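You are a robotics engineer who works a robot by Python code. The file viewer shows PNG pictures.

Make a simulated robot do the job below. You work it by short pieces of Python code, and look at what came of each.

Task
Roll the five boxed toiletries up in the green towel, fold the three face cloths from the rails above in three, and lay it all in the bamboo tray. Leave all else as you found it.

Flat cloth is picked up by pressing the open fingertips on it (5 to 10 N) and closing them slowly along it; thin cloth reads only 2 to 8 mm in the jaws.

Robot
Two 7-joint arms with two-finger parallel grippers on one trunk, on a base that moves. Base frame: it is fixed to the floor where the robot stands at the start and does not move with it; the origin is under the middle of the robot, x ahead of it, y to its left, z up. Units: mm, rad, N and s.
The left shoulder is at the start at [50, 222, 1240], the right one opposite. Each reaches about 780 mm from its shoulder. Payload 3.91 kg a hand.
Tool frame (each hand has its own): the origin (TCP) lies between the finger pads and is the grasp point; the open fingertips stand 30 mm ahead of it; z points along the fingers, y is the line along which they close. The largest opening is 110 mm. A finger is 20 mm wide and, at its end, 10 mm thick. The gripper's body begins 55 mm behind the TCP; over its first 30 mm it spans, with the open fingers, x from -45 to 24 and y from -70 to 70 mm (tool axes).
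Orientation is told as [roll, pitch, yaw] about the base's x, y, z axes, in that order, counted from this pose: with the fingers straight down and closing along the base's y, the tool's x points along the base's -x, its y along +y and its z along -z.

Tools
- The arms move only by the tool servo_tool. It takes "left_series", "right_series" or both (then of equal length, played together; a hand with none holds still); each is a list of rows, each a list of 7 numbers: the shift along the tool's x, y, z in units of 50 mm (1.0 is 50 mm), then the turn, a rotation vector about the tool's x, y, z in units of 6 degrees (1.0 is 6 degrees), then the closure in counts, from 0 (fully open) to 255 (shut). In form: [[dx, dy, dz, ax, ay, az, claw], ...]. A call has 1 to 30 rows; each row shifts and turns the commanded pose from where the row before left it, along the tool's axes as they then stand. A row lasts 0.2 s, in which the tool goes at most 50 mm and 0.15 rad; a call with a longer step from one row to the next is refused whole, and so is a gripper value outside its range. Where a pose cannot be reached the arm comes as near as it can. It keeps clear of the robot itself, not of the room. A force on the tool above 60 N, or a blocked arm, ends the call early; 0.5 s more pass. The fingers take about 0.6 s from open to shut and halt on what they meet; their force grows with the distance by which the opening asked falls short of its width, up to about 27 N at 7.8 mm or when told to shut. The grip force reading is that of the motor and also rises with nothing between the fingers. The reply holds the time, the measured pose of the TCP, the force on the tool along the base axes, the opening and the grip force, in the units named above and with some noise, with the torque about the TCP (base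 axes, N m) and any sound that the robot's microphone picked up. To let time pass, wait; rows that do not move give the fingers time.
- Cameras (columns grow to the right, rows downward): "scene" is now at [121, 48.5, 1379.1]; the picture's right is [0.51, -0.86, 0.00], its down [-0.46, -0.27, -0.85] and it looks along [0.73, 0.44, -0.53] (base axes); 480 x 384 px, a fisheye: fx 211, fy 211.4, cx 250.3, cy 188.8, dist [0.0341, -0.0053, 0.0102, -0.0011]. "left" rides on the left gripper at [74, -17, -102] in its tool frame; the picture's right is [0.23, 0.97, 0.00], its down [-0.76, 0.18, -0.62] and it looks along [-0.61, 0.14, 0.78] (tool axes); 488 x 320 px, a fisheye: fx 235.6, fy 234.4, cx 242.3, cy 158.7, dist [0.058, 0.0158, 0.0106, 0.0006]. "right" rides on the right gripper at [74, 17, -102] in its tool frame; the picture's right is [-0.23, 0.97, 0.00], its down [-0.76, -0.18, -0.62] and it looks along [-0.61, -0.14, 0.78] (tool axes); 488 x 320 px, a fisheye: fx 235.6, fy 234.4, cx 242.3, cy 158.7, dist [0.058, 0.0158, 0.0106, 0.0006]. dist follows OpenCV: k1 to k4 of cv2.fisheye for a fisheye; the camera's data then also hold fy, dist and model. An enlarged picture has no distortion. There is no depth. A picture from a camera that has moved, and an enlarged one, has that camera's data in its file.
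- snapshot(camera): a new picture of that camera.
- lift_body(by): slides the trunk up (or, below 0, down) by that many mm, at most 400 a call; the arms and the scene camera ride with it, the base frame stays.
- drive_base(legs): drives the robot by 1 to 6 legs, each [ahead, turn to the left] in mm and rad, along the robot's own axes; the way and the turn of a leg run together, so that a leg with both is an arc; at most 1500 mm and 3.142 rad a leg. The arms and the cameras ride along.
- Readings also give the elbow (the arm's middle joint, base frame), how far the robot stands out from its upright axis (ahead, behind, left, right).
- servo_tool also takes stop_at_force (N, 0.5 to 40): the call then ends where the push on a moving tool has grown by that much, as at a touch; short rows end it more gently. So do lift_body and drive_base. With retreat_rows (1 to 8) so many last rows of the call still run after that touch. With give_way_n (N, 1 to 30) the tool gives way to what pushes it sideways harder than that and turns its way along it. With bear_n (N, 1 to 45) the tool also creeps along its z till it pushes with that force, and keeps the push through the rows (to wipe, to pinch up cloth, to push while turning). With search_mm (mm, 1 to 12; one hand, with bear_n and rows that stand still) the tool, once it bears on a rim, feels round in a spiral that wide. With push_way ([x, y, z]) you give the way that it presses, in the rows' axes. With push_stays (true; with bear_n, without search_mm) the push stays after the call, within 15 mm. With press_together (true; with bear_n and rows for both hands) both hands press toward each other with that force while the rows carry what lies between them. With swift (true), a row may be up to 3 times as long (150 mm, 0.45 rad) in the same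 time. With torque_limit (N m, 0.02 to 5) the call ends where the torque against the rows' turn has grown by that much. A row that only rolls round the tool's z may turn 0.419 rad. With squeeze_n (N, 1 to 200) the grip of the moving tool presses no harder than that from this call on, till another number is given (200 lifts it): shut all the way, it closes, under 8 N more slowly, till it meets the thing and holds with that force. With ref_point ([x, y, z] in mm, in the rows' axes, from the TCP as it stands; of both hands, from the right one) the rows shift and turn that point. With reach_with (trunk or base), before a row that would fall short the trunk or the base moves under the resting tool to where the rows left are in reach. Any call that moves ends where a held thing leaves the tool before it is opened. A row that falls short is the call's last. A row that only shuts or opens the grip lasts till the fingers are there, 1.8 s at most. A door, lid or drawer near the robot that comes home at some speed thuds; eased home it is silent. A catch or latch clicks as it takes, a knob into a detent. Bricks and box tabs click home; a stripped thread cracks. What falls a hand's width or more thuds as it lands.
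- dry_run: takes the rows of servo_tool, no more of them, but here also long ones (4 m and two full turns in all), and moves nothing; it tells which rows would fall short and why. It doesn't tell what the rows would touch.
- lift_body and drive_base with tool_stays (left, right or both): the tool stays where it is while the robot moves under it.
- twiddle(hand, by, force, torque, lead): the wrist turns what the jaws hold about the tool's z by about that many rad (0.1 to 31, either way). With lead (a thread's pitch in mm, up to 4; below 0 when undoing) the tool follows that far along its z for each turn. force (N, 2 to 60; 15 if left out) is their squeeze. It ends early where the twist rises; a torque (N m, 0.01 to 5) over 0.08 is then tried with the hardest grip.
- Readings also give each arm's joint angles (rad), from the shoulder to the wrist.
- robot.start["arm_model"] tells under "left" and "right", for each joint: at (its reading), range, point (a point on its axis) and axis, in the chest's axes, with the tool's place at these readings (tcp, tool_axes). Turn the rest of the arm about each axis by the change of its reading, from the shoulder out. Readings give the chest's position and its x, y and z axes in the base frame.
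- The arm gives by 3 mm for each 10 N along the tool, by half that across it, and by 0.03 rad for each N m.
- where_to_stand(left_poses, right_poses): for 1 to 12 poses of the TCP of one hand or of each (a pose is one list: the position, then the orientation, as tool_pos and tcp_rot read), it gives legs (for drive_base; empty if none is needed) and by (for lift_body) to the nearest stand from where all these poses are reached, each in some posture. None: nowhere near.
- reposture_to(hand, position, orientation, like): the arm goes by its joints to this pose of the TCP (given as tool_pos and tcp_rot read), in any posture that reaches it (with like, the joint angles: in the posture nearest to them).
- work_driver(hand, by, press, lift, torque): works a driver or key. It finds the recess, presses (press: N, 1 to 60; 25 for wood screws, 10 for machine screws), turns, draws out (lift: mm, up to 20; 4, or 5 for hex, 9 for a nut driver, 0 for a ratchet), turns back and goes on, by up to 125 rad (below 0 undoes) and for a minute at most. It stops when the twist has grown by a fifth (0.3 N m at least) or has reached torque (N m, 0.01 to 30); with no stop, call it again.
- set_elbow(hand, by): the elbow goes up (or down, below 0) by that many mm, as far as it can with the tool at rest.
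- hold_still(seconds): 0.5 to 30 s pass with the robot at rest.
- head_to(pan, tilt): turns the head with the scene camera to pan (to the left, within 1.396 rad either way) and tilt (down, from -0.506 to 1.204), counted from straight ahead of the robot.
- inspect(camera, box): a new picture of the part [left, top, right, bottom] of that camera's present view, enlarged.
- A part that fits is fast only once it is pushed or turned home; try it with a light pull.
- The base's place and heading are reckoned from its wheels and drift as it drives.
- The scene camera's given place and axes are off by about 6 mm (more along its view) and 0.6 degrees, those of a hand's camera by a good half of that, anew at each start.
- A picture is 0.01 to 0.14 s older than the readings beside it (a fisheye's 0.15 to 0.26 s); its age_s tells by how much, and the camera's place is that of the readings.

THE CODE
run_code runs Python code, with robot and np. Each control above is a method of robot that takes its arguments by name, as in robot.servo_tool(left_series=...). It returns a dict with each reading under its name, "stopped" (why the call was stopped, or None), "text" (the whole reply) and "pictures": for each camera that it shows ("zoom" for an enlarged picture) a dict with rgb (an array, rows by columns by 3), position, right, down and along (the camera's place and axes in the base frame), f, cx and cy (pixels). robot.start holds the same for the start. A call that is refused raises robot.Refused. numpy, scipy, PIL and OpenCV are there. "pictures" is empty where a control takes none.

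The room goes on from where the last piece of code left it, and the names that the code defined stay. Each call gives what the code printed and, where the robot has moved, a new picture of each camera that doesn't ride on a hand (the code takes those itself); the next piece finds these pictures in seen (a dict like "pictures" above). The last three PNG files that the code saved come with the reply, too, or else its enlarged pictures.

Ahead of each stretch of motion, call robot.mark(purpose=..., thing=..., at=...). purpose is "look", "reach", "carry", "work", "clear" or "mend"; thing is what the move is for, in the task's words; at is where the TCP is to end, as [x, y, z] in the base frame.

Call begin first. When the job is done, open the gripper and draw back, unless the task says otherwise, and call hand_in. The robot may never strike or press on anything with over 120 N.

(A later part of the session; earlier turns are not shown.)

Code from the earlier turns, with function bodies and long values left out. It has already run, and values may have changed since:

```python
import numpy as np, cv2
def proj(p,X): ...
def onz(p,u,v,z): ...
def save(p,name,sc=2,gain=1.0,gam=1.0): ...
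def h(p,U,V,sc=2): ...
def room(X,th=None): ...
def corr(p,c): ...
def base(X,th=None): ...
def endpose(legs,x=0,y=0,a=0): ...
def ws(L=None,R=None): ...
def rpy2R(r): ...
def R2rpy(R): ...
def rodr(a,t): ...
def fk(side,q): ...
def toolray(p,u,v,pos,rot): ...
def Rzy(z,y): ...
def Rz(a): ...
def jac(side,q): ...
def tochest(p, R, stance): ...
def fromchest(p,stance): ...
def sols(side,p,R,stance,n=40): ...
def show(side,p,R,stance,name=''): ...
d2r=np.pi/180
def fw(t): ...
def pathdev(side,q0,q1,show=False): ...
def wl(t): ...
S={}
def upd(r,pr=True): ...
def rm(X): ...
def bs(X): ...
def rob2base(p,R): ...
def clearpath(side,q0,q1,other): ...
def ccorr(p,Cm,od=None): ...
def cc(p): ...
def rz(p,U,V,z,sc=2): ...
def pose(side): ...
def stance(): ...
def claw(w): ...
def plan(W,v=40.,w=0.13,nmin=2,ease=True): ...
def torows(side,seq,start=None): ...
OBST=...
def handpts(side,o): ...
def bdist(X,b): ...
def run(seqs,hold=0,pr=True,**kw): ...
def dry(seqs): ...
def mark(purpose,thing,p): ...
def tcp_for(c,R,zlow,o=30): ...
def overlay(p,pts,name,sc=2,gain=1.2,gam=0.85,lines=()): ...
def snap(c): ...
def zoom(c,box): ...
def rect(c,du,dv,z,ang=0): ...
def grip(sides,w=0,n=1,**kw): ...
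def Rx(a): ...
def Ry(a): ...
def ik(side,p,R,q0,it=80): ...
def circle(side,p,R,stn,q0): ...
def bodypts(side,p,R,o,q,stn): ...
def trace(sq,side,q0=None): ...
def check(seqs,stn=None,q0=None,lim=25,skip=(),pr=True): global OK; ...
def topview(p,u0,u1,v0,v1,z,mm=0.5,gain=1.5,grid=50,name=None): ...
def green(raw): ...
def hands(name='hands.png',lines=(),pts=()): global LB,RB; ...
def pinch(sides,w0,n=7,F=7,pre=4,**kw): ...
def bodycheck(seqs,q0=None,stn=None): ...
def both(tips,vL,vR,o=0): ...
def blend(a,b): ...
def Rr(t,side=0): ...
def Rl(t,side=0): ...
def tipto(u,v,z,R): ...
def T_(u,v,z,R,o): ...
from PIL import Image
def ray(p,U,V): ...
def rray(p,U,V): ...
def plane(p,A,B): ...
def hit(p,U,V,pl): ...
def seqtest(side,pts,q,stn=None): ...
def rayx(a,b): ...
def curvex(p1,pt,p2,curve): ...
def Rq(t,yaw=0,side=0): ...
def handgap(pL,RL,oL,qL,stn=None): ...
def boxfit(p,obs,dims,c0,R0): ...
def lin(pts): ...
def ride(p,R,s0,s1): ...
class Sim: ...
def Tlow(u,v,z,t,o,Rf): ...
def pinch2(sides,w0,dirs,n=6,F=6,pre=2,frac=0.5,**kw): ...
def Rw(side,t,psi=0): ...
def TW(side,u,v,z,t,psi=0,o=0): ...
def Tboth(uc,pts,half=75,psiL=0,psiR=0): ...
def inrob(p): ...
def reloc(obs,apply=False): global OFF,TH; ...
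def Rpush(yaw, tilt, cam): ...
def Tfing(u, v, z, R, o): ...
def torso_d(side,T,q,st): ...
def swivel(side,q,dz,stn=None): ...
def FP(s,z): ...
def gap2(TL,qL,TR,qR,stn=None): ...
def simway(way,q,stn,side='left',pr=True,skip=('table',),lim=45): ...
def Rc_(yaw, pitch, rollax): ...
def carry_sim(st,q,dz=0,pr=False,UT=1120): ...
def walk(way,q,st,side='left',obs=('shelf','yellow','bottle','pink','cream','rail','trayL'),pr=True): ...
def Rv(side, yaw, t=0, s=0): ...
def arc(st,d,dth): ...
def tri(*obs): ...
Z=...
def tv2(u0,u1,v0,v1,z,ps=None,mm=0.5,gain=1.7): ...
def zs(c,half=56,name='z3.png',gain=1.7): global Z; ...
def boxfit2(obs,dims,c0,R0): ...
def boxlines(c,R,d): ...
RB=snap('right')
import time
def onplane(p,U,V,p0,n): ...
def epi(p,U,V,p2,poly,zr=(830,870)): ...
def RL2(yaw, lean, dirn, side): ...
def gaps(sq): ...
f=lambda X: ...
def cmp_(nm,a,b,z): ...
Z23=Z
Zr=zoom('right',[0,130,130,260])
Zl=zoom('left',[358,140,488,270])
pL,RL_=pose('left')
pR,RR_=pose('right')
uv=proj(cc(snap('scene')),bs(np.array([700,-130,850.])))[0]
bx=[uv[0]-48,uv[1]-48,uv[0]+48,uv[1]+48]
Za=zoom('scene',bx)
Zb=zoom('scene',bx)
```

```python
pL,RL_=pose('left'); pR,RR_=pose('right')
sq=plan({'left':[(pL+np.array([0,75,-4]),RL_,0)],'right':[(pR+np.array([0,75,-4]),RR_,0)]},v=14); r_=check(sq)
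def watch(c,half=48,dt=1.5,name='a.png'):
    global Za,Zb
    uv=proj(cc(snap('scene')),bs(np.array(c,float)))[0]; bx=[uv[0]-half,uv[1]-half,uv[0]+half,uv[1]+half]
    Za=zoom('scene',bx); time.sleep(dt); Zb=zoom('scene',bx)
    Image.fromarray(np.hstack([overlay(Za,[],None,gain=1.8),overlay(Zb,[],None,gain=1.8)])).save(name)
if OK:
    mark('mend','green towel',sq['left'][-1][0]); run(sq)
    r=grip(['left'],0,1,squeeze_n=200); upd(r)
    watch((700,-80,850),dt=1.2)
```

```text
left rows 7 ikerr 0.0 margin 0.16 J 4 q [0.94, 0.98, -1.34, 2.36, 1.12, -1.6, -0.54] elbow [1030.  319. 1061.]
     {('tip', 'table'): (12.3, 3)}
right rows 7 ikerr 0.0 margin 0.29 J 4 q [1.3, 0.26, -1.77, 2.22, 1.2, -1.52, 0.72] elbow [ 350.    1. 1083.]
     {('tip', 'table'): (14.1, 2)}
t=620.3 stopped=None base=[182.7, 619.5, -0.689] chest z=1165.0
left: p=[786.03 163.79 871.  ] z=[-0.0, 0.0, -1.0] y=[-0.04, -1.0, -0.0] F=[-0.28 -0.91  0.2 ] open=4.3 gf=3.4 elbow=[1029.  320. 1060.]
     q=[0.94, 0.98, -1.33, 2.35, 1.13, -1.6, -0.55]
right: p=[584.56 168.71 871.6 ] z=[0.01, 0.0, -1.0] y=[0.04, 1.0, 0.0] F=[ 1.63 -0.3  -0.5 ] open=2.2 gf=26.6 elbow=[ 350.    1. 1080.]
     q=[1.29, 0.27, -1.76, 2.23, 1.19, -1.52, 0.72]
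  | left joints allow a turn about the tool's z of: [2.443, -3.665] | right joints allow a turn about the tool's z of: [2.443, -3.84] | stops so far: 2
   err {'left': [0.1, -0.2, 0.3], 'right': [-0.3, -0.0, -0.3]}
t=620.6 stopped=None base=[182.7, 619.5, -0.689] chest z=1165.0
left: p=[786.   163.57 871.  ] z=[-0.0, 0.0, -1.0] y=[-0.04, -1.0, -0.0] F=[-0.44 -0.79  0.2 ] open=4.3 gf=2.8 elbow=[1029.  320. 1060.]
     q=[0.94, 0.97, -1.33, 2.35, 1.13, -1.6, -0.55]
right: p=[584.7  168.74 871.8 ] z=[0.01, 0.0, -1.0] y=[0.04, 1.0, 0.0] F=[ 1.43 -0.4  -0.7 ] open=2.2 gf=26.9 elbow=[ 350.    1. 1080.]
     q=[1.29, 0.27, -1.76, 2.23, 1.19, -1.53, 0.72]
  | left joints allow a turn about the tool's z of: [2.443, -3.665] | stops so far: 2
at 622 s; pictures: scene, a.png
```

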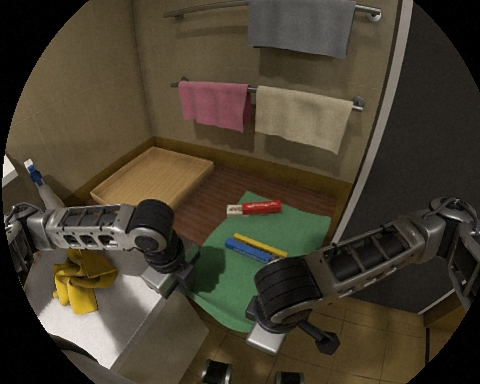

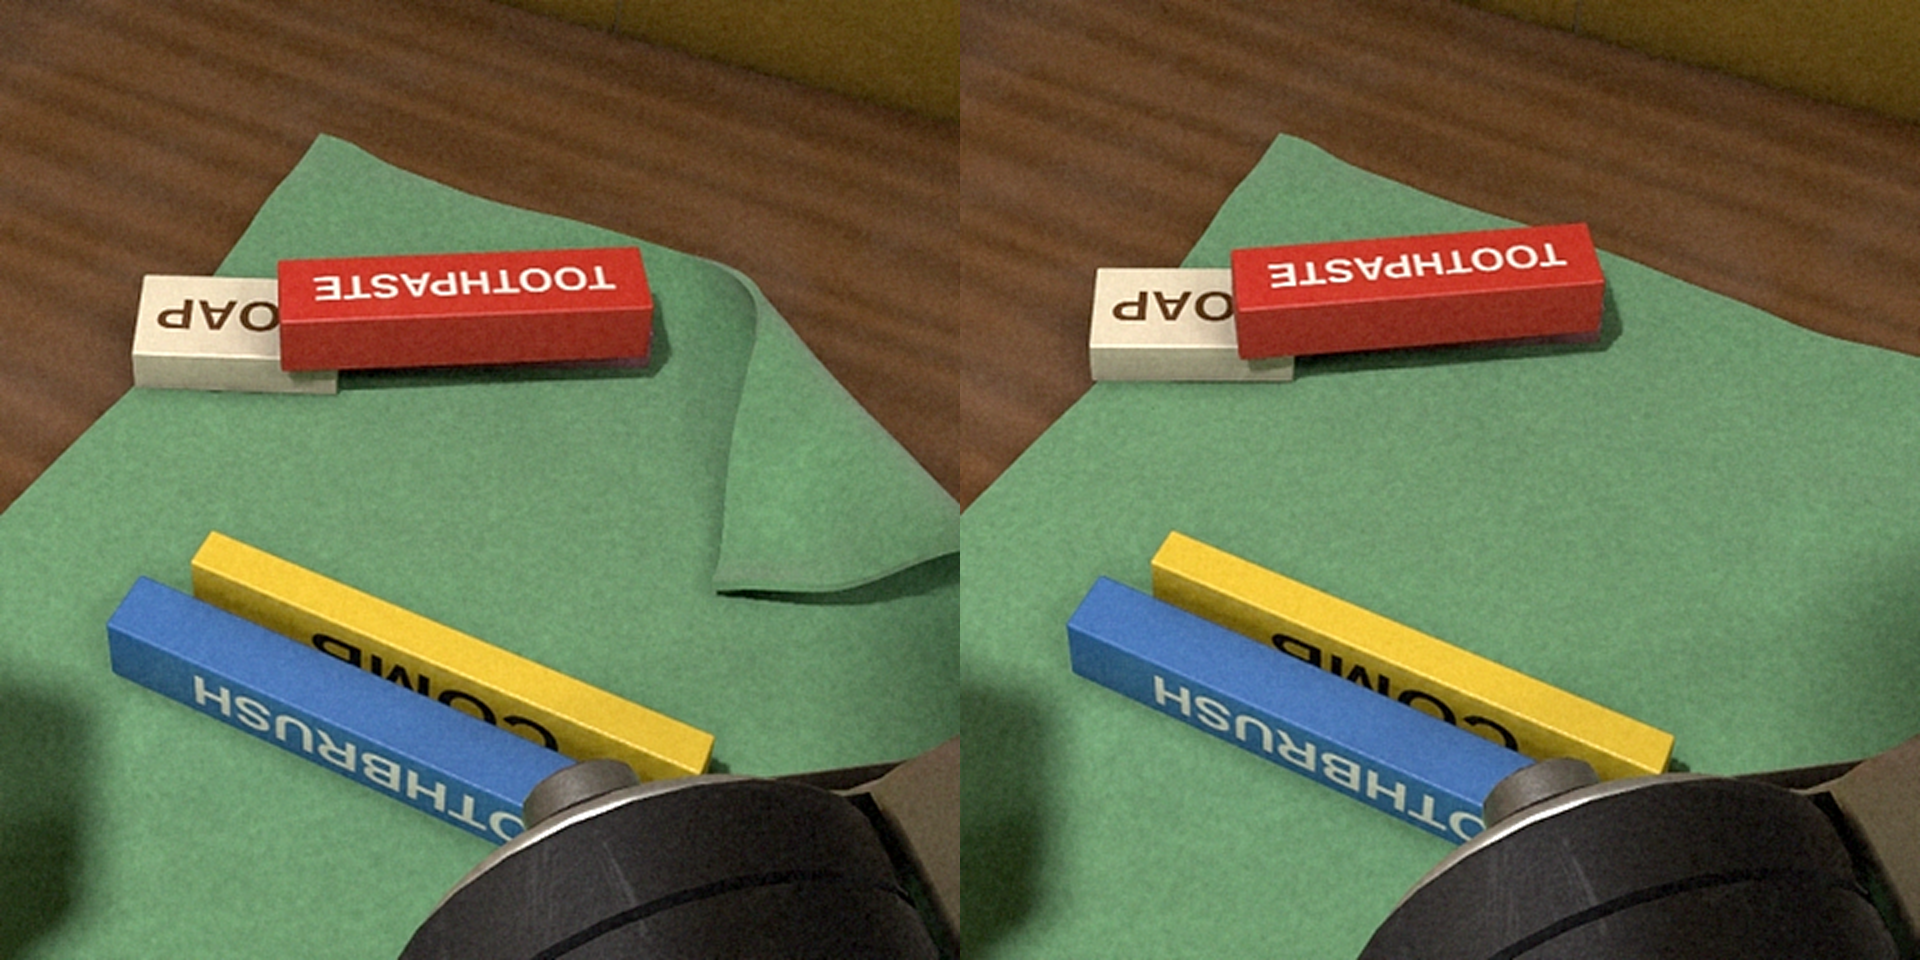

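```python
pL,RL_=pose('left'); pR,RR_=pose('right')
mark('clear','green towel',pL+np.array([0,-30,45]))
r=run({'left':[(pL,RL_,14),(pL+np.array([0,0,3]),RL_,24),(pL+np.array([0,-5,22]),RL_,28),(pL+np.array([0,-20,40]),RL_,30),(pL+np.array([0,-30,45]),RL_,30)],
       'right':[(pR,RR_,14),(pR+np.array([0,0,3]),RR_,24),(pR+np.array([-2,-5,22]),RR_,28),(pR+np.array([-15,-20,40]),RR_,30),(pR+np.array([-25,-30,45]),RR_,30)]})
watch((730,-110,850),half=40,dt=1.5)
```

```text
t=624.0 stopped=None base=[182.7, 619.5, -0.689] chest z=1165.0
left: p=[785.94 133.66 916.3 ] z=[-0.0, 0.0, -1.0] y=[-0.04, -1.0, -0.0] F=[ 0.09  3.74 -1.6 ] open=28.4 gf=0.0 elbow=[1025.  293. 1073.]
     q=[1.05, 0.91, -1.24, 2.29, 1.29, -1.7, -0.56]
right: p=[559.94 139.11 917.1 ] z=[0.0, 0.0, -1.0] y=[0.04, 1.0, 0.0] F=[-0.19  0.26 -0.6 ] open=31.3 gf=0.0 elbow=[ 310.   -6. 1111.]
     q=[1.39, 0.41, -1.65, 2.3, 1.34, -1.57, 0.63]
  | left joints allow a turn about the tool's z of: [2.443, -3.665] | right joints allow a turn about the tool's z of: [2.443, -3.665] | stops so far: 2
   err {'left': [-0.1, 0.1, 0.3], 'right': [0.2, 0.4, 0.3]}
at 626 s; pictures: scene, a.png
```

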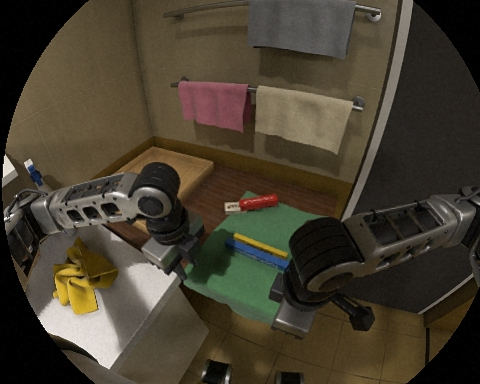

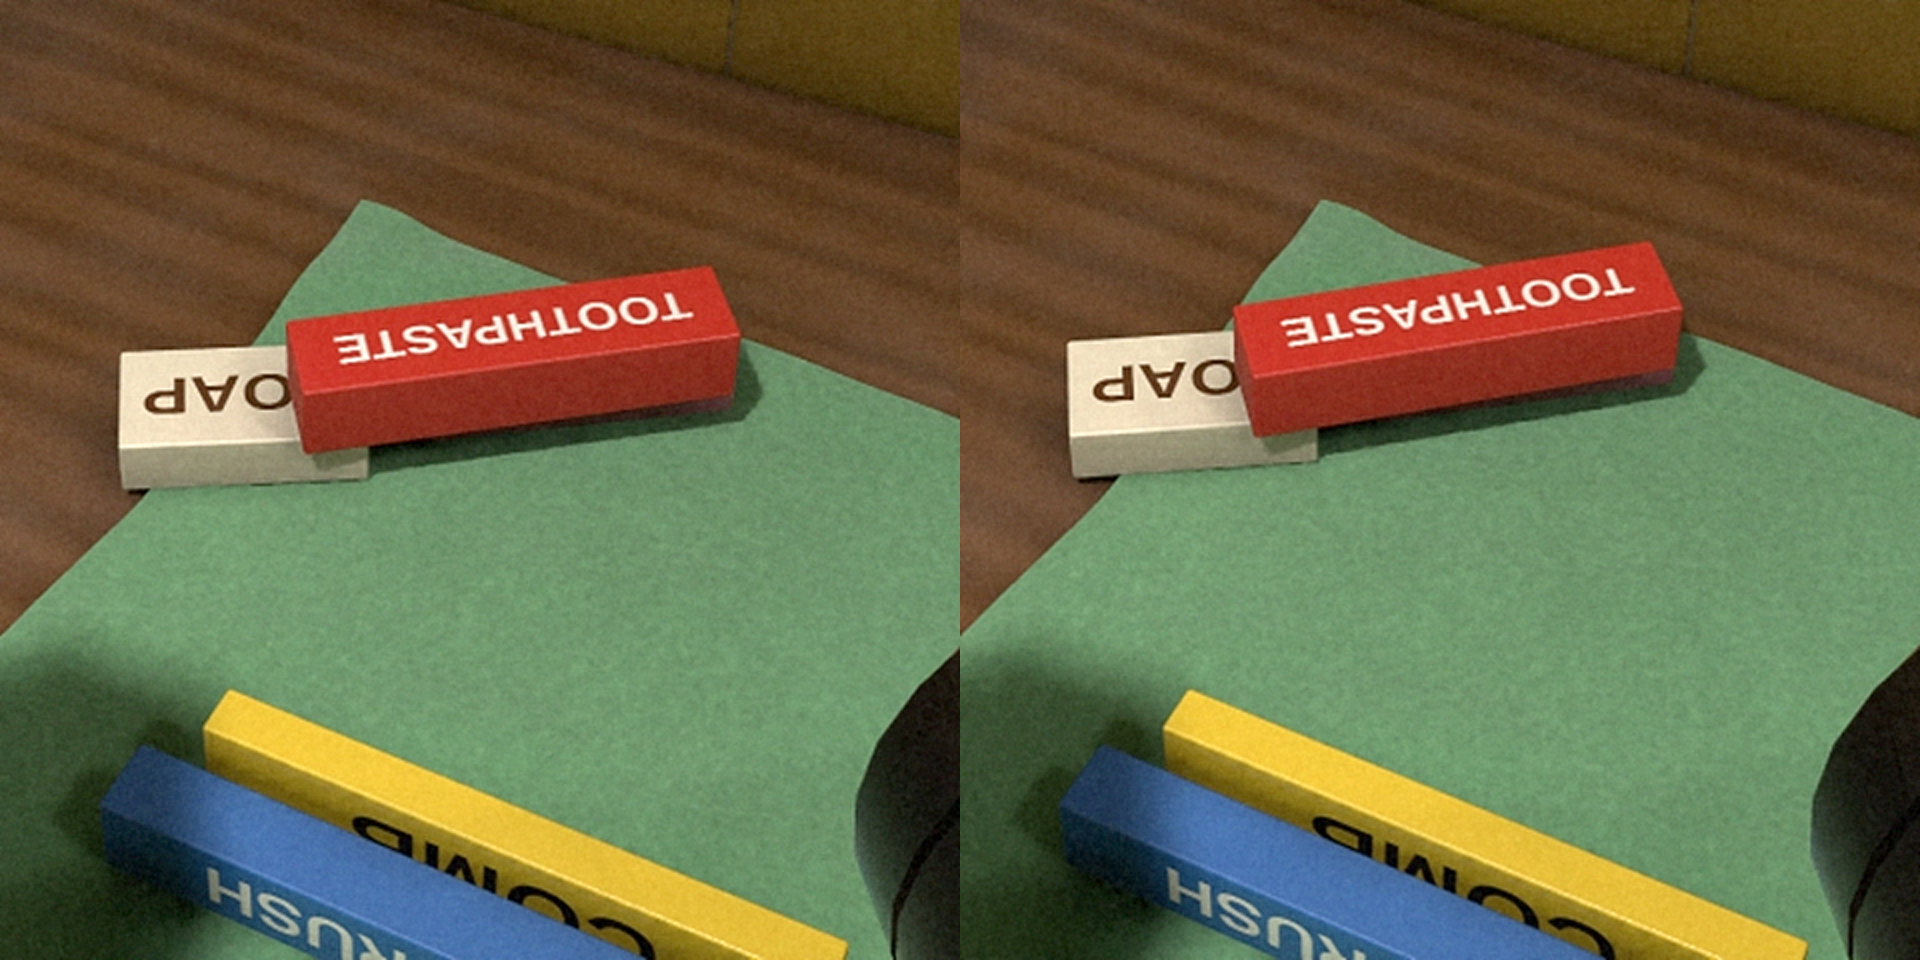

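```python
def pp(Zx,pts):
    P=np.array([rz(Zx,U,V,864.5) for U,V in pts]); a=P[0]+P[1]-P[2]-P[3]; return P.mean(0),np.degrees(np.arctan2(a[1],a[0]))
ca,ya=pp(Za,[(287,322),(301,394),(711,267),(739,337)]); cb,yb=pp(Zb,[(275,305),(289,377),(690,241),(722,309)]); print(ca,ya,cb,yb)
vel=(cb-ca)/1.7; wy=(yb-ya)/1.7
cp=cb+vel*4.0+np.array([0,3,0]); yp=yb+wy*4.0; ap=np.array([np.cos(yp*d2r),np.sin(yp*d2r),0]); g_=cp+ap*8; print(g_,yp)
RPl=Rv('left',yp-90,0,0)
pR,RR_=pose('right')
W=[T_(770,20,912,Rv('left',-78,0,0),50),T_(g_[0],g_[1]+8,900,RPl,66),T_(g_[0],g_[1],872,RPl,68)]
WR=[T_(560,70,895,Rv('right',-88,0,0),36),T_(565,-10,900,Rv('right',-80,0,0),42),T_(566,-14,900,Rv('right',-80,0,0),42)]
sq=plan({'left':W,'right':WR},v=[44,44,22]); check(sq)
if OK:
    mark('mend','toothpaste box',tipto(g_[0],g_[1],851,RPl)); run(sq,pr=False)
    # red box in the hand picture, then the last step
    LB=snap('left'); im=LB['rgb'].astype(int); m=(im[...,0]>70)&(im[...,0]>2.2*im[...,1])&(im[...,0]>2.2*im[...,2])
    ys,xs=np.nonzero(m); idx=np.linspace(0,len(xs)-1,150).astype(int); P=np.array([rz(LB,2*xs[i]+.5,2*ys[i]+.5,862) for i in idx])
    pL,RL_=pose('left'); Q=(P-pL)@RL_; sel=np.abs(Q[:,0])<25; dy=(np.percentile(Q[sel,1],5)+np.percentile(Q[sel,1],95))/2; print('n',len(xs),'dy',dy,'x span',Q[:,0].min(),Q[:,0].max())
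    if abs(dy)<18:
        d=RL_[:,1]*dy+vel*1.0*np.array([1,1,0])
        run({'left':[(pL+d*k+np.array([0,0,-z]),RL_,o) for k,z,o in ((0.7,6,68),(1,15,66),(1,21,62))]},pr=False)
        r=grip(['left'],0,1); upd(r)
        if 22<S['left_opening']<27:
            p1,R1=pose('left'); run({'left':[(p1+np.array([0,y,z]),R1,0) for y,z in ((0,8),(3,22),(10,32),(16,35))]},hold=1)
    hands(); watch((730,-110,850),half=44,dt=1.0)
```

```text
[ 737.91 -145.85  864.5 ] 35.40955606853469 [ 744.43 -151.68  864.5 ] 37.55971835660086
[ 765.67 -156.96  864.5 ] 42.618923740285965
left rows 10 ikerr 0.0001 margin 0.23 J 6 q [1.32, 0.07, -1.24, 0.7, 1.17, -1.58, -0.5] elbow [ 840.  122. 1098.]
     {('elbow', 'shelf'): (16.9, 0), ('bar', 'cream'): (23.4, 8)}
right rows 10 ikerr 0.0 margin 0.24 J 4 q [1.46, 0.52, -1.6, 1.86, 1.46, -1.52, -0.14] elbow [ 278.   -5. 1136.]
     {}
n 2387 dy -10.894646283774778 x span -71.37764405821308 36.60656420916153
t=630.9 stopped=None base=[182.7, 619.5, -0.689] chest z=1164.3
left: p=[ 762.66 -152.07  880.2 ] z=[0.0, -0.0, -1.0] y=[0.68, -0.74, 0.0] F=[0.17 1.1  2.3 ] open=24.6 gf=26.5 elbow=[ 840.  126. 1085.]
     q=[1.28, 0.07, -1.24, 0.71, 1.15, -1.55, -0.49]
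right: p=[565.54 -13.76 930.2 ] z=[-0.0, -0.0, -1.0] y=[-0.17, 0.99, -0.0] F=[-0.67  1.82 -1.3 ] open=41.3 gf=0.1 elbow=[ 278.   -5. 1137.]
     q=[1.47, 0.52, -1.6, 1.86, 1.46, -1.52, -0.13]
  | left joints allow a turn about the tool's z of: [2.443, -3.491] | stops so far: 2
t=632.2 stopped=None base=[182.7, 619.5, -0.689] chest z=1164.3
left: p=[ 762.3  -136.72  915.4 ] z=[0.0, -0.0, -1.0] y=[0.68, -0.73, 0.0] F=[-0.2   0.76  0.1 ] open=24.6 gf=26.7 elbow=[ 865.  132. 1091.]
     q=[1.3, 0.16, -1.21, 0.92, 1.16, -1.65, -0.39]
right: p=[565.49 -13.84 930.1 ] z=[-0.0, -0.0, -1.0] y=[-0.17, 0.99, -0.0] F=[-0.7  1.6 -1.5] open=41.3 gf=0.0 elbow=[ 278.   -5. 1137.]
     q=[1.47, 0.52, -1.6, 1.86, 1.46, -1.52, -0.13]
  | left joints allow a turn about the tool's z of: [2.618, -3.491] | stops so far: 2
   err {'left': [-0.4, -0.6, 0.2]}
at 632 s; pictures: scene, hands.png, a.png
```

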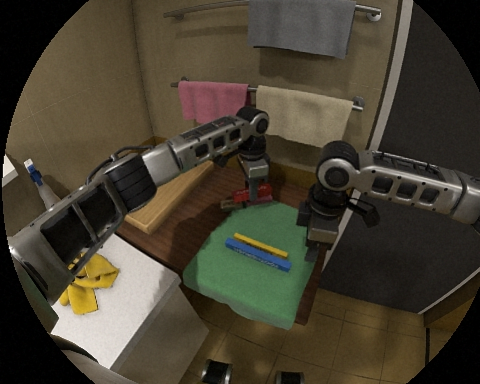

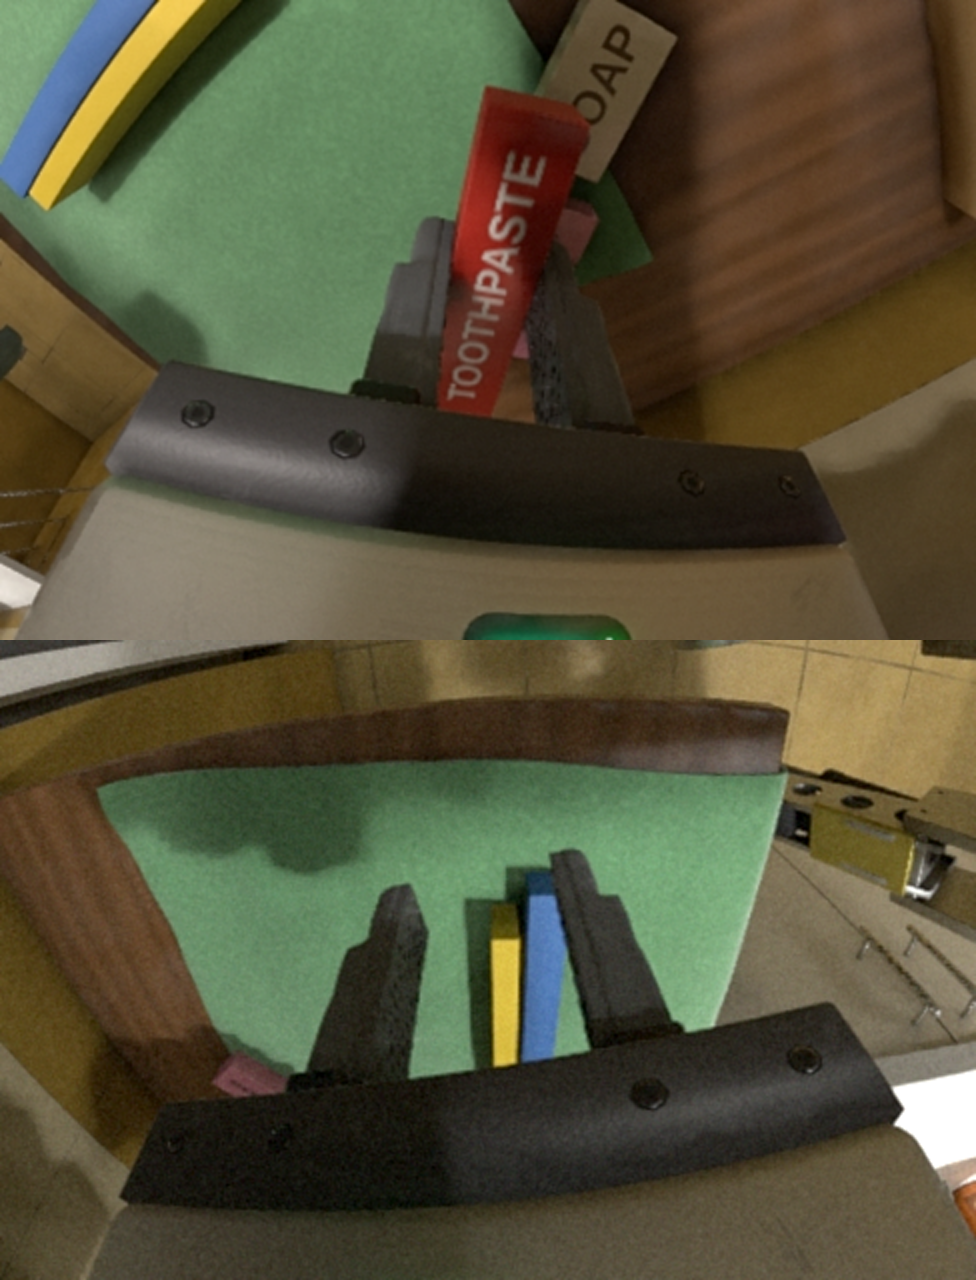

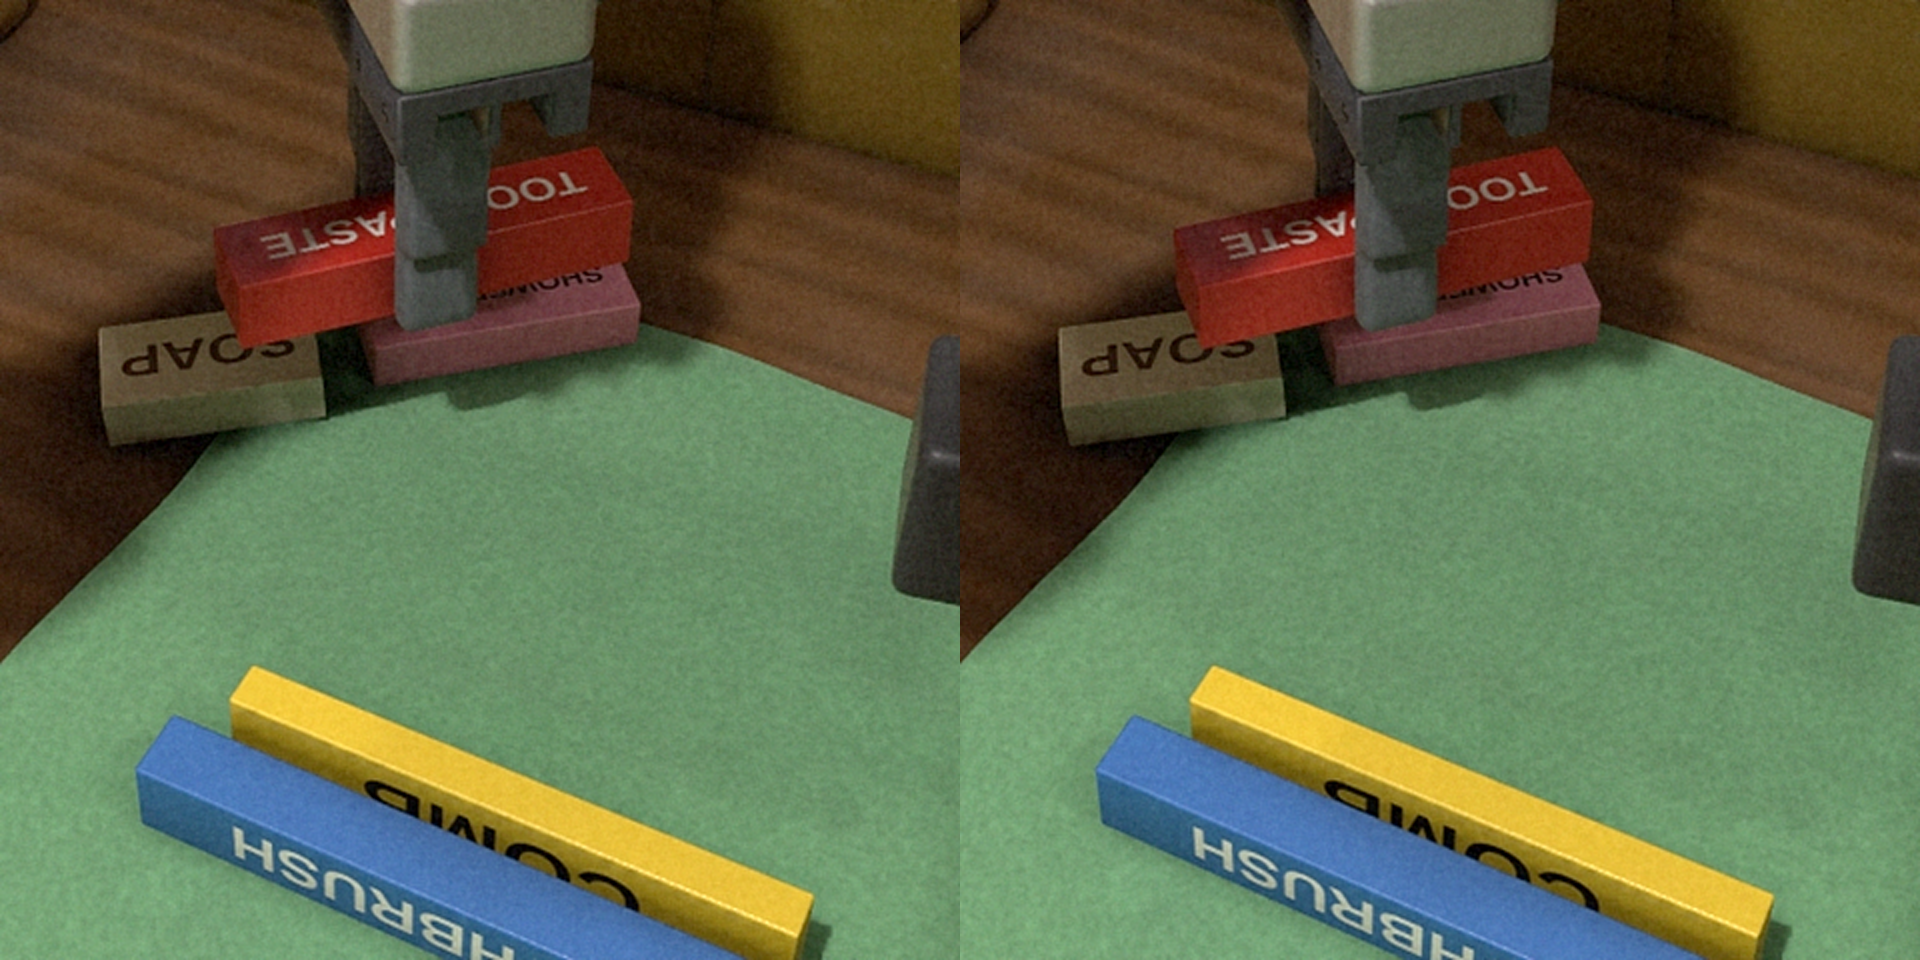

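```python
Zq=Zb
print('soap top',[rz(Zq,U,V,844).round(1).tolist() for U,V in [(99,327),(104,405),(321,381)]],'bottom',[rz(Zq,U,V,831).round(1).tolist() for U,V in [(110,444),(324,417)]])
print('soap hand',[rz(LB,U,V,844).round(1).tolist() for U,V in [(677,36),(598,182)]])
print('cap',[rz(Zq,U,V,846.5).round(1).tolist() for U,V in [(373,347),(640,302),(625,265)]],[rz(Zq,U,V,833).round(1).tolist() for U,V in [(376,385),(637,343)]])
print('comb',[rz(Zq,U,V,861.5).round(1).tolist() for U,V in [(253,666),(231,697),(812,897),(800,935)]],'hand',[rz(RB,U,V,861.5).round(1).tolist() for U,V in [(491,297),(520,297),(493,425),(517,423)]])
print('brush',[rz(Zq,U,V,854).round(1).tolist() for U,V in [(174,715),(137,768)]],'hand',[rz(RB,U,V,854).round(1).tolist() for U,V in [(527,255),(560,255),(524,420),(553,418)]])
print('towel corners',rz(RB,98,148,832).round(1),rz(LB,652,260,832).round(1), 'side',[rz(RB,U,V,832).round(1).tolist() for U,V in [(300,128),(500,120),(780,132)]])
```

```text
soap top [[855.9, -120.3, 844.0], [838.3, -93.2, 844.0], [787.1, -127.4, 844.0]] bottom [[836.4, -91.2, 831.0], [785.9, -126.3, 831.0]]
soap hand [[854.3, -120.0, 844.0], [802.4, -155.0, 844.0]]
cap [[778.5, -144.0, 846.5], [715.1, -194.4, 846.5], [724.7, -208.1, 846.5]] [[776.9, -142.6, 833.0], [713.8, -191.3, 833.0]]
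comb [[751.3, -17.8, 861.5], [751.8, -7.5, 861.5], [611.6, -13.2, 861.5], [611.3, -3.1, 861.5]] hand [[610.1, -12.9, 861.5], [610.8, -0.2, 861.5], [699.3, -16.3, 861.5], [698.4, -2.7, 861.5]]
brush [[764.7, -2.1, 854.0], [765.2, 14.7, 854.0]] hand [[593.9, 3.5, 854.0], [594.6, 17.9, 854.0], [705.2, 1.6, 854.0], [704.6, 18.6, 854.0]]
towel corners [ 525.5 -204.7  832. ] [ 806.5 -209.8  832. ] side [[535.1, -91.8, 832.0], [540.0, -5.3, 832.0], [543.7, 123.5, 832.0]]
at 632 s; pictures: none, as the robot has not moved
```

```python
st=stance(); q0=np.array(S['left_joint angles'])
OBST['core']=([590,-62,830],[768,22,862])
def test(psi0,a,st=st,q0=q0,pr=True):
    q=q0; cur=pose('left')+(25,)
    for nm,c,yaw,tgt in [('soap',(818,-118),33.7,(735,-26)),('cap',(753,-177),38.5,(648,-24))]:
        R1=RL2(yaw+psi0,a,yaw-90,'left'); R2=RL2(-2+psi0,90-a,88,'left')
        way=[T_(c[0],c[1],880,RL2(yaw+psi0*0.9,a*0.6,yaw-90,'left'),80),T_(c[0],c[1],842,R1,80),T_(c[0],c[1]+5,885,R1,63),T_((c[0]+tgt[0])/2,(c[1]+tgt[1])/2,900,RL2(yaw/2+psi0,a-45,yaw/2-90,'left'),63),T_(tgt[0],tgt[1],890,R2,63),T_(tgt[0],tgt[1],862,R2,63)]
        print(nm); q=walk([cur]+way,q,st,'left',obs=('cream','pink','shelf','table','core'),pr=pr); cur=way[-1]
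for psi0,a in [(-180,58),(0,50)]:
    print('== psi0',psi0,'a',a); test(psi0,a)
```

```text
== psi0 -180 a 58
soap
   [ 818. -118.  880.] m 0.36 J 6 e 0.0 [1.35, 0.51, -1.62, 1.64, 0.75, -1.4, -1.26] [ 956.  182. 1105.] {'table': (35, 'tip'), 'core': (21, 'tip'), 'cream': (45, 'bar'), 'shelf': (57, 'elbow')}
   [ 818. -118.  842.] m 0.57 J 6 e 0.0 [1.28, 0.44, -1.9, 1.67, 0.22, -1.44, -1.17] [ 937.  176. 1079.] {'table': (4, 'tip'), 'core': (-13, 'box'), 'shelf': (62, 'elbow')}
   [ 818. -113.  885.] m 0.5 J 6 e 0.0 [1.36, 0.48, -1.86, 1.79, 0.29, -1.5, -1.22] [ 949.  178. 1101.] {'table': (25, 'tip'), 'core': (8, 'box'), 'shelf': (65, 'elbow')}
   [776. -72. 900.] m 0.55 J 6 e 0.0 [1.5, 0.54, -1.64, 1.63, 1.3, -1.38, -1.98] [ 962.  181. 1145.] {'table': (48, 'tip'), 'core': (36, 'tip'), 'shelf': (39, 'elbow')}
   [735. -26. 890.] m 0.1 J 6 e 0.0 [1.44, 0.08, -1.67, 0.82, 1.8, -1.91, -2.67] [ 845.  118. 1125.] {'table': (55, 'tip'), 'core': (23, 'tip'), 'shelf': (59, 'elbow'), 'cream': (47, 'wrist')}
   [735. -26. 862.] m 0.14 J 6 e 0.0 [1.4, 0.06, -1.69, 0.77, 1.77, -1.87, -2.71] [ 837.  119. 1111.] {'table': (27, 'tip'), 'core': (-5, 'tip'), 'cream': (47, 'wrist')}
cap
   [ 753. -177.  880.] m 0.22 J 6 e 0.0 [1.53, 0.15, -1.87, 1.24, 1.0, -1.28, -1.14] [ 864.  122. 1146.] {'table': (26, 'tip'), 'core': (-6, 'tip'), 'cream': (53, 'wrist')}
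   [ 753. -177.  842.] m 0.4 J 3 e 0.0 [1.46, 0.01, -2.17, 1.27, 0.6, -1.34, -1.0] [ 827.  114. 1120.] {'table': (4, 'tip'), 'core': (8, 'box')}
   [ 753. -172.  885.] m 0.42 J 3 e 0.0 [1.56, 0.06, -2.12, 1.39, 0.65, -1.4, -1.03] [ 841.  115. 1150.] {'table': (25, 'tip'), 'core': (27, 'box')}
   [ 700. -100.  900.] m 0.48 J 3 e 0.0 [1.64, 0.25, -1.84, 1.45, 1.45, -1.27, -1.84] [ 893.  134. 1180.] {'table': (48, 'tip'), 'core': (39, 'tip')}
   [648. -24. 890.] m 0.15 J 6 e 0.0 [1.47, -0.13, -1.77, 0.71, 1.93, -1.85, -2.58] [ 783.  107. 1131.] {'table': (55, 'tip'), 'core': (23, 'tip'), 'cream': (49, 'wrist')}
   [648. -24. 862.] m 0.19 J 6 e 0.0 [1.42, -0.16, -1.79, 0.65, 1.91, -1.82, -2.62] [ 774.  108. 1116.] {'table': (27, 'tip'), 'core': (-5, 'tip'), 'cream': (49, 'wrist')}
== psi0 0 a 50
soap
   [ 818. -118.  880.] m 0.38 J 6 e 0.0 [1.03, 0.44, -1.13, 1.59, 0.58, -1.6, 1.26] [ 933.  198. 1029.] {'table': (43, 'tip'), 'core': (39, 'tip'), 'cream': (53, 'bar'), 'pink': (70, 'bar')}
   [ 818. -118.  842.] m 0.46 J 6 e 0.0 [0.9, 0.47, -1.31, 1.67, 0.11, -1.47, 1.5] [932. 222. 998.] {'table': (4, 'tip'), 'core': (-12, 'cam')}
   [ 818. -113.  885.] m 0.44 J 6 e 0.0 [0.95, 0.49, -1.27, 1.77, 0.17, -1.57, 1.46] [ 941.  218. 1012.] {'table': (26, 'tip'), 'core': (9, 'cam')}
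   [776. -72. 900.] m 0.21 J 6 e 0.0 [1.11, 0.4, -1.04, 1.49, 1.03, -1.79, 0.92] [ 925.  180. 1050.] {'table': (49, 'tip'), 'core': (37, 'tip')}
   [735. -26. 890.] m 0.1 J 6 e 0.0 [1.55, -0.18, -2.46, 0.44, 2.52, -1.91, 0.17] [ 774.  105. 1144.] {'table': (54, 'tip'), 'core': (22, 'tip'), 'cream': (23, 'wrist')}
   [735. -26. 862.] m 0.07 J 6 e 0.0 [1.43, -0.24, -2.47, 0.25, 2.47, -1.94, 0.11] [ 757.  109. 1108.] {'table': (26, 'tip'), 'core': (-6, 'tip'), 'cream': (23, 'wrist')}
cap
   [ 753. -177.  880.] m 0.1 J 3 e 0.0 [1.85, -0.07, -2.47, 1.18, 1.65, -0.88, 1.69] [ 806.  115. 1232.] {'table': (24, 'tip'), 'core': (-7, 'tip'), 'cream': (28, 'wrist')}
   [ 753. -177.  842.] m 0.1 J 3 e 0.0 [1.68, -0.12, -2.47, 1.26, 1.02, -1.06, 2.21] [ 793.  106. 1182.] {'table': (4, 'tip'), 'core': (-9, 'cam')}
   [ 753. -172.  885.] m 0.12 J 3 e 0.0 [1.8, -0.08, -2.42, 1.38, 1.07, -1.1, 2.19] [ 803.  112. 1217.] {'table': (26, 'tip'), 'core': (10, 'cam')}
   [ 700. -100.  900.] m 0.18 J 3 e 0.0 [1.79, 0.15, -2.09, 1.29, 1.86, -1.15, 1.12] [ 864.  128. 1221.] {'table': (49, 'tip'), 'core': (40, 'tip')}
   [648. -24. 890.] m 0.01 J 2 e 0.157 [1.42, -0.39, -2.34, 0.14, 2.41, -2.0, 0.24] [ 709.  114. 1109.] {'table': (54, 'tip'), 'core': (22, 'tip'), 'cream': (25, 'wrist')}
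   [648. -24. 862.] m 0.01 J 4 e 0.038 [1.22, -0.39, -2.35, 0.04, 2.3, -2.0, 0.1] [ 705.  129. 1060.] {'table': (26, 'tip'), 'core': (-6, 'tip'), 'cream': (25, 'wrist')}
at 632 s; pictures: none, as the robot has not moved
```

```python
del OBST['core']
RPq=Rv('left',-91.9,0,0)
WL=[T_(735,-95,888,Rv('left',-70,0,0),0),T_(698,-54,876,RPq,0),T_(696,-50,866,RPq,0)]
WR=[T_(520,-35,900,Rv('right',-90,0,0),45),T_(478,-60,900,Rv('right',-105,0,0),50),T_(474,-62,900,Rv('right',-108,0,0),50)]
sq=plan({'left':WL,'right':WR},v=[24,24,10]); r_=check(sq); g=gaps(sq); print(g)
if OK and g[0]>25:
    mark('carry','toothpaste box',tipto(696,-48,837,RPq)); run(sq,hold=1)
    time.sleep(0.3); zs((700,-40,840),half=52,name='z3.png',gain=1.8); hands()
```

```text
left rows 9 ikerr 0.0001 margin 0.31 J 6 q [1.2, 0.29, -1.3, 1.46, 1.2, -1.68, -0.77] elbow [ 897.  156. 1063.]
     {}
right rows 9 ikerr 0.0001 margin 0.49 J 6 q [1.46, 0.8, -1.58, 1.88, 1.47, -1.51, 0.09] elbow [ 199.   22. 1140.]
     {}
(120, 'bar', 'box')
t=634.7 stopped=None base=[182.7, 619.5, -0.689] chest z=1163.4
left: p=[696.13 -49.99 895.7 ] z=[0.0, 0.0, -1.0] y=[-0.04, -1.0, -0.0] F=[ 0.02  1.58 -0.4 ] open=24.6 gf=26.4 elbow=[ 899.  155. 1068.]
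     q=[1.22, 0.29, -1.33, 1.45, 1.22, -1.66, -0.76]
right: p=[474.63 -62.35 929.8 ] z=[0.0, 0.0, -1.0] y=[0.3, 0.95, 0.0] F=[ 0.95  0.3  -1.2 ] open=51.3 gf=0.2 elbow=[ 198.   21. 1143.]
     q=[1.48, 0.8, -1.6, 1.87, 1.49, -1.49, 0.08]
  | left joints allow a turn about the tool's z of: [2.269, -4.014] | right joints allow a turn about the tool's z of: [2.967, -2.967] | stops so far: 2
   err {'left': [0.1, 0.0, -0.3], 'right': [0.6, -0.4, -0.2]}
at 635 s; pictures: scene, z3.png, hands.png
```

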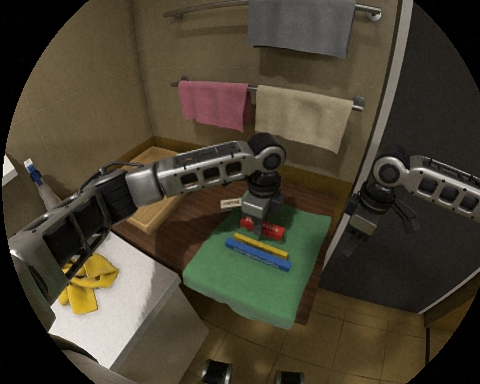

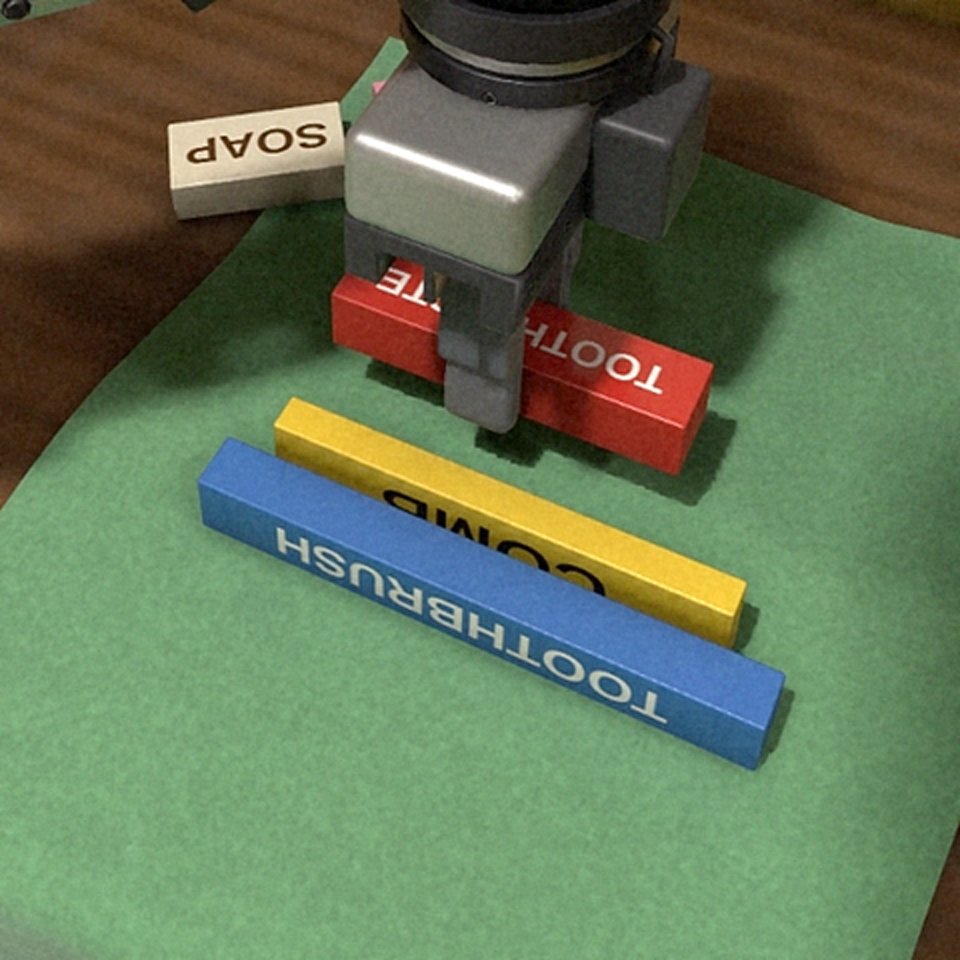

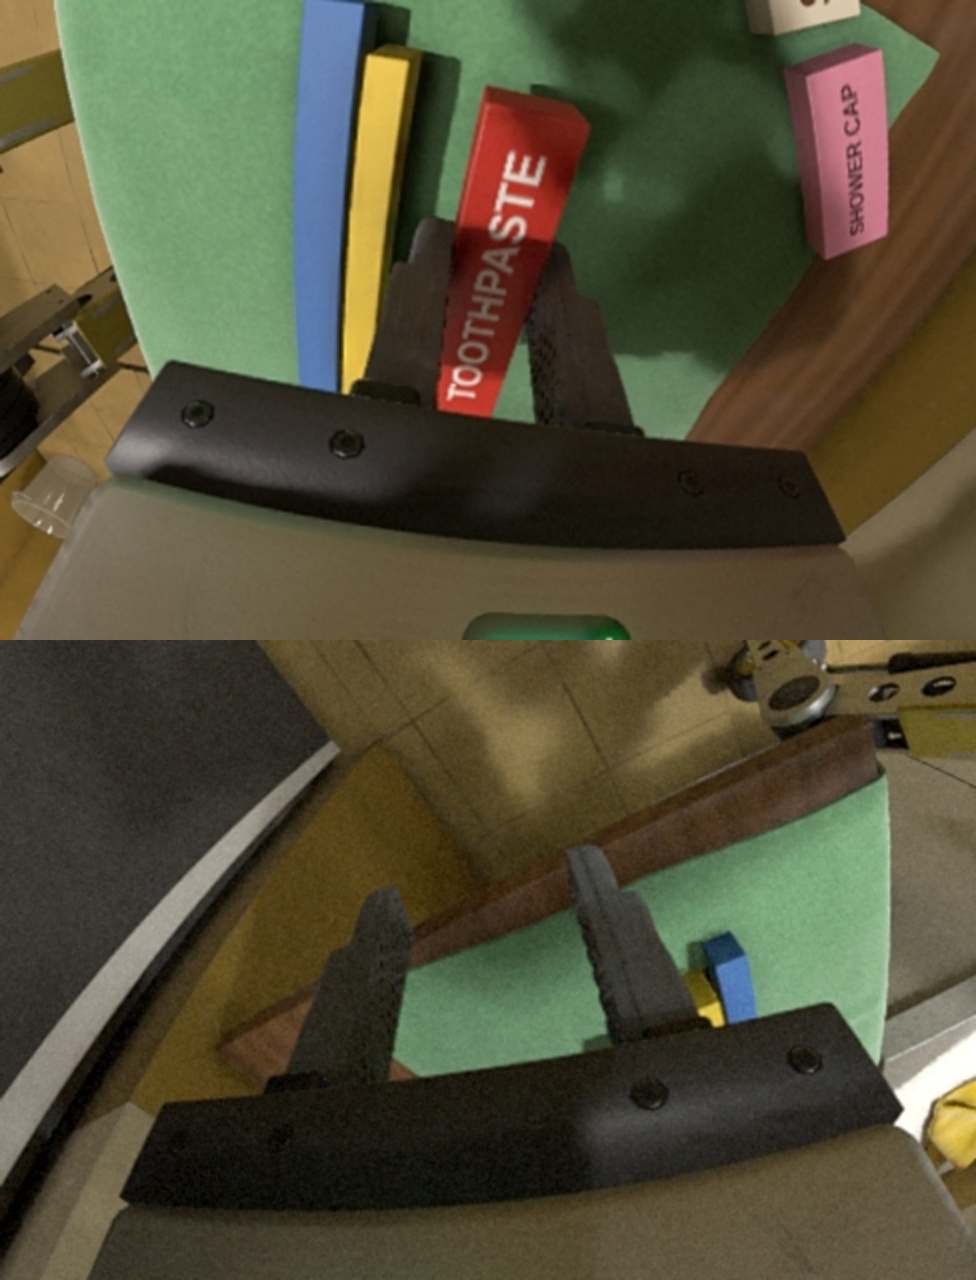

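```python
Z25=Z; pL,RL_=pose('left'); f=lambda X:(RL_.T@(X-pL)).round(1).tolist()
print('comb far top (hand)',[f(rz(LB,U,V,861.5)) for U,V in [(410,60),(386,200),(364,375)]])
nrm=RL_[:,1]
print('paste near face (scene)',[f(onplane(Z25,U,V,pL-nrm*12.5,nrm)) for U,V in [(332,290),(333,343),(683,428),(677,475)]])
print('comb far top (scene)',[f(rz(Z25,U,V,861.5)) for U,V in [(296,396),(746,581)]])
print('paste top (hand)',[f(rz(LB,U,V,880)) for U,V in [(483,103),(590,124),(439,410),(490,416)]])
Psoap=np.array([rz(Z25,U,V,z) for U,V,z in [(167,125,842),(171,191,842),(339,102,845)]]); print(Psoap.round(1))
print('cap hand',[rz(LB,U,V,846.5).round(1).tolist() for U,V in [(806,72),(881,51),(826,260),(887,235)]],'soap hand',[rz(LB,U,V,845).round(1).tolist() for U,V in [(774,34),(859,13)]])
```

```text
comb far top (hand) [[52.2, -33.5, 34.4], [8.2, -34.5, 34.3], [-72.0, -36.1, 34.1]]
paste near face (scene) [[52.0, -12.5, 7.7], [52.2, -12.5, 31.8], [-57.5, -12.5, 8.0], [-58.1, -12.5, 29.0]]
comb far top (scene) [[53.4, -33.4, 34.4], [-85.8, -32.7, 34.1]]
paste top (hand) [[48.3, -12.1, 15.8], [49.6, 15.0, 15.8], [-64.5, -4.1, 15.6], [-63.5, 15.7, 15.5]]
[[ 857.3 -121.2  842. ]
 [ 839.   -92.8  842. ]
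 [ 804.7 -155.6  845. ]]
cap hand [[776.6, -143.0, 846.5], [794.3, -169.2, 846.5], [711.6, -194.2, 846.5], [731.0, -219.5, 846.5]] soap hand [[784.0, -126.9, 845.0], [802.3, -155.1, 845.0]]
at 635 s; pictures: none, as the robot has not moved
```

```python
d=-RL_[:,0]*13-RL_[:,1]*2.2
run({'left':[(pL+d*k+np.array([0,0,-z]),RL_,0) for k,z in ((0.4,3),(0.9,9),(1,18),(1,25),(1,28))]},hold=1)
if S['left_wrist_force'][2]<6:
    grip(['left'],28.5,2)
    p1,R1=pose('left'); t1=p1+30*R1[:,2]
    yS=34.0; aS=np.array([np.cos(yS*d2r),np.sin(yS*d2r),0]); fS=np.array([aS[1],-aS[0],0]); nearS=np.array([811.5,-109.5,0])
    RSg=RL2(yS-180,52,yS-90,'left'); aa=52*d2r
    Cl=nearS+fS*11; tipS=Cl+fS*10*np.cos(aa)+np.array([0,0,834+10*np.sin(aa)]); print(tipS)
    W=[T_(t1[0],t1[1]-1,868,R1,29),T_(740,-70,890,RL2(-112,14,-56,'left'),50),T_(800,-102,890,RL2(-138,42,-56,'left'),70),T_(tipS[0]-3,tipS[1]+4,868,RSg,73)]
    sq=plan({'left':W},v=[14,30,28,14]); r_=check(sq)
    for k,b in {'brush':([594,0,830],[766,19,854]),'comb':([610,-18,830],[752,-2,861.5]),'paste':([624,-62,830],[737,-33,855])}.items(): OBST[k]=b
    walk([sq['left'][-1],T_(*tipS,RSg,71)],r_['left'],stance(),'left',obs=('brush','comb','paste','table'))
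    for k in ('brush','comb','paste'): del OBST[k]
    if OK:
        mark('reach','soap box',tipto(*tipS,RSg)); run(sq,hold=1)
time.sleep(0.3); zs((760,-80,840),half=52,name='z3.png',gain=1.8); hands()
```

```text
t=636.1 stopped=None base=[182.7, 619.5, -0.689] chest z=1163.4
left: p=[683.59 -47.08 868.  ] z=[0.0, 0.0, -1.0] y=[-0.04, -1.0, -0.0] F=[0.24 0.69 0.8 ] open=24.6 gf=26.9 elbow=[ 889.  156. 1054.]
     q=[1.18, 0.26, -1.36, 1.43, 1.18, -1.61, -0.75]
right: p=[474.77 -62.33 929.8 ] z=[0.0, 0.0, -1.0] y=[0.3, 0.95, 0.0] F=[ 1.21  0.49 -1.  ] open=51.3 gf=0.2 elbow=[ 198.   21. 1143.]
     q=[1.48, 0.8, -1.6, 1.87, 1.48, -1.49, 0.08]
  | left joints allow a turn about the tool's z of: [2.269, -4.014] | stops so far: 2
   err {'left': [0.4, 0.2, 0.3]}
[ 821.09 -123.72  841.88]
left rows 15 ikerr 0.0 margin 0.34 J 6 q [1.34, 0.48, -1.81, 1.72, 0.39, -1.43, -1.29] elbow [ 947.  178. 1095.]
     {('tip', 'table'): (15.2, 0)}
   [ 821. -124.  842.] m 0.62 J 6 e 0.0 [1.29, 0.46, -1.83, 1.65, 0.34, -1.38, -1.27] [ 942.  178. 1083.] {'table': (4, 'tip'), 'brush': (29, 'box'), 'comb': (24, 'box'), 'paste': (17, 'box')}
t=640.1 stopped=None base=[182.7, 619.5, -0.689] chest z=1164.7
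left: p=[804.69 -99.75 886.3 ] z=[0.44, -0.65, -0.62] y=[-0.83, -0.56, 0.0] F=[-0.64 -1.76  0.8 ] open=72.1 gf=0.1 elbow=[ 947.  178. 1097.]
     q=[1.34, 0.47, -1.82, 1.71, 0.39, -1.43, -1.28]
right: p=[474.69 -62.27 929.8 ] z=[0.0, 0.0, -1.0] y=[0.3, 0.95, 0.0] F=[ 0.23  1.19 -1.6 ] open=51.3 gf=0.1 elbow=[ 198.   21. 1143.]
     q=[1.48, 0.8, -1.6, 1.87, 1.48, -1.49, 0.08]
  | left joints allow a turn about the tool's z of: [2.269, -5.236] | stops so far: 2
   err {'left': [-0.2, 0.4, -0.2]}
at 640 s; pictures: scene, z3.png, hands.png
```

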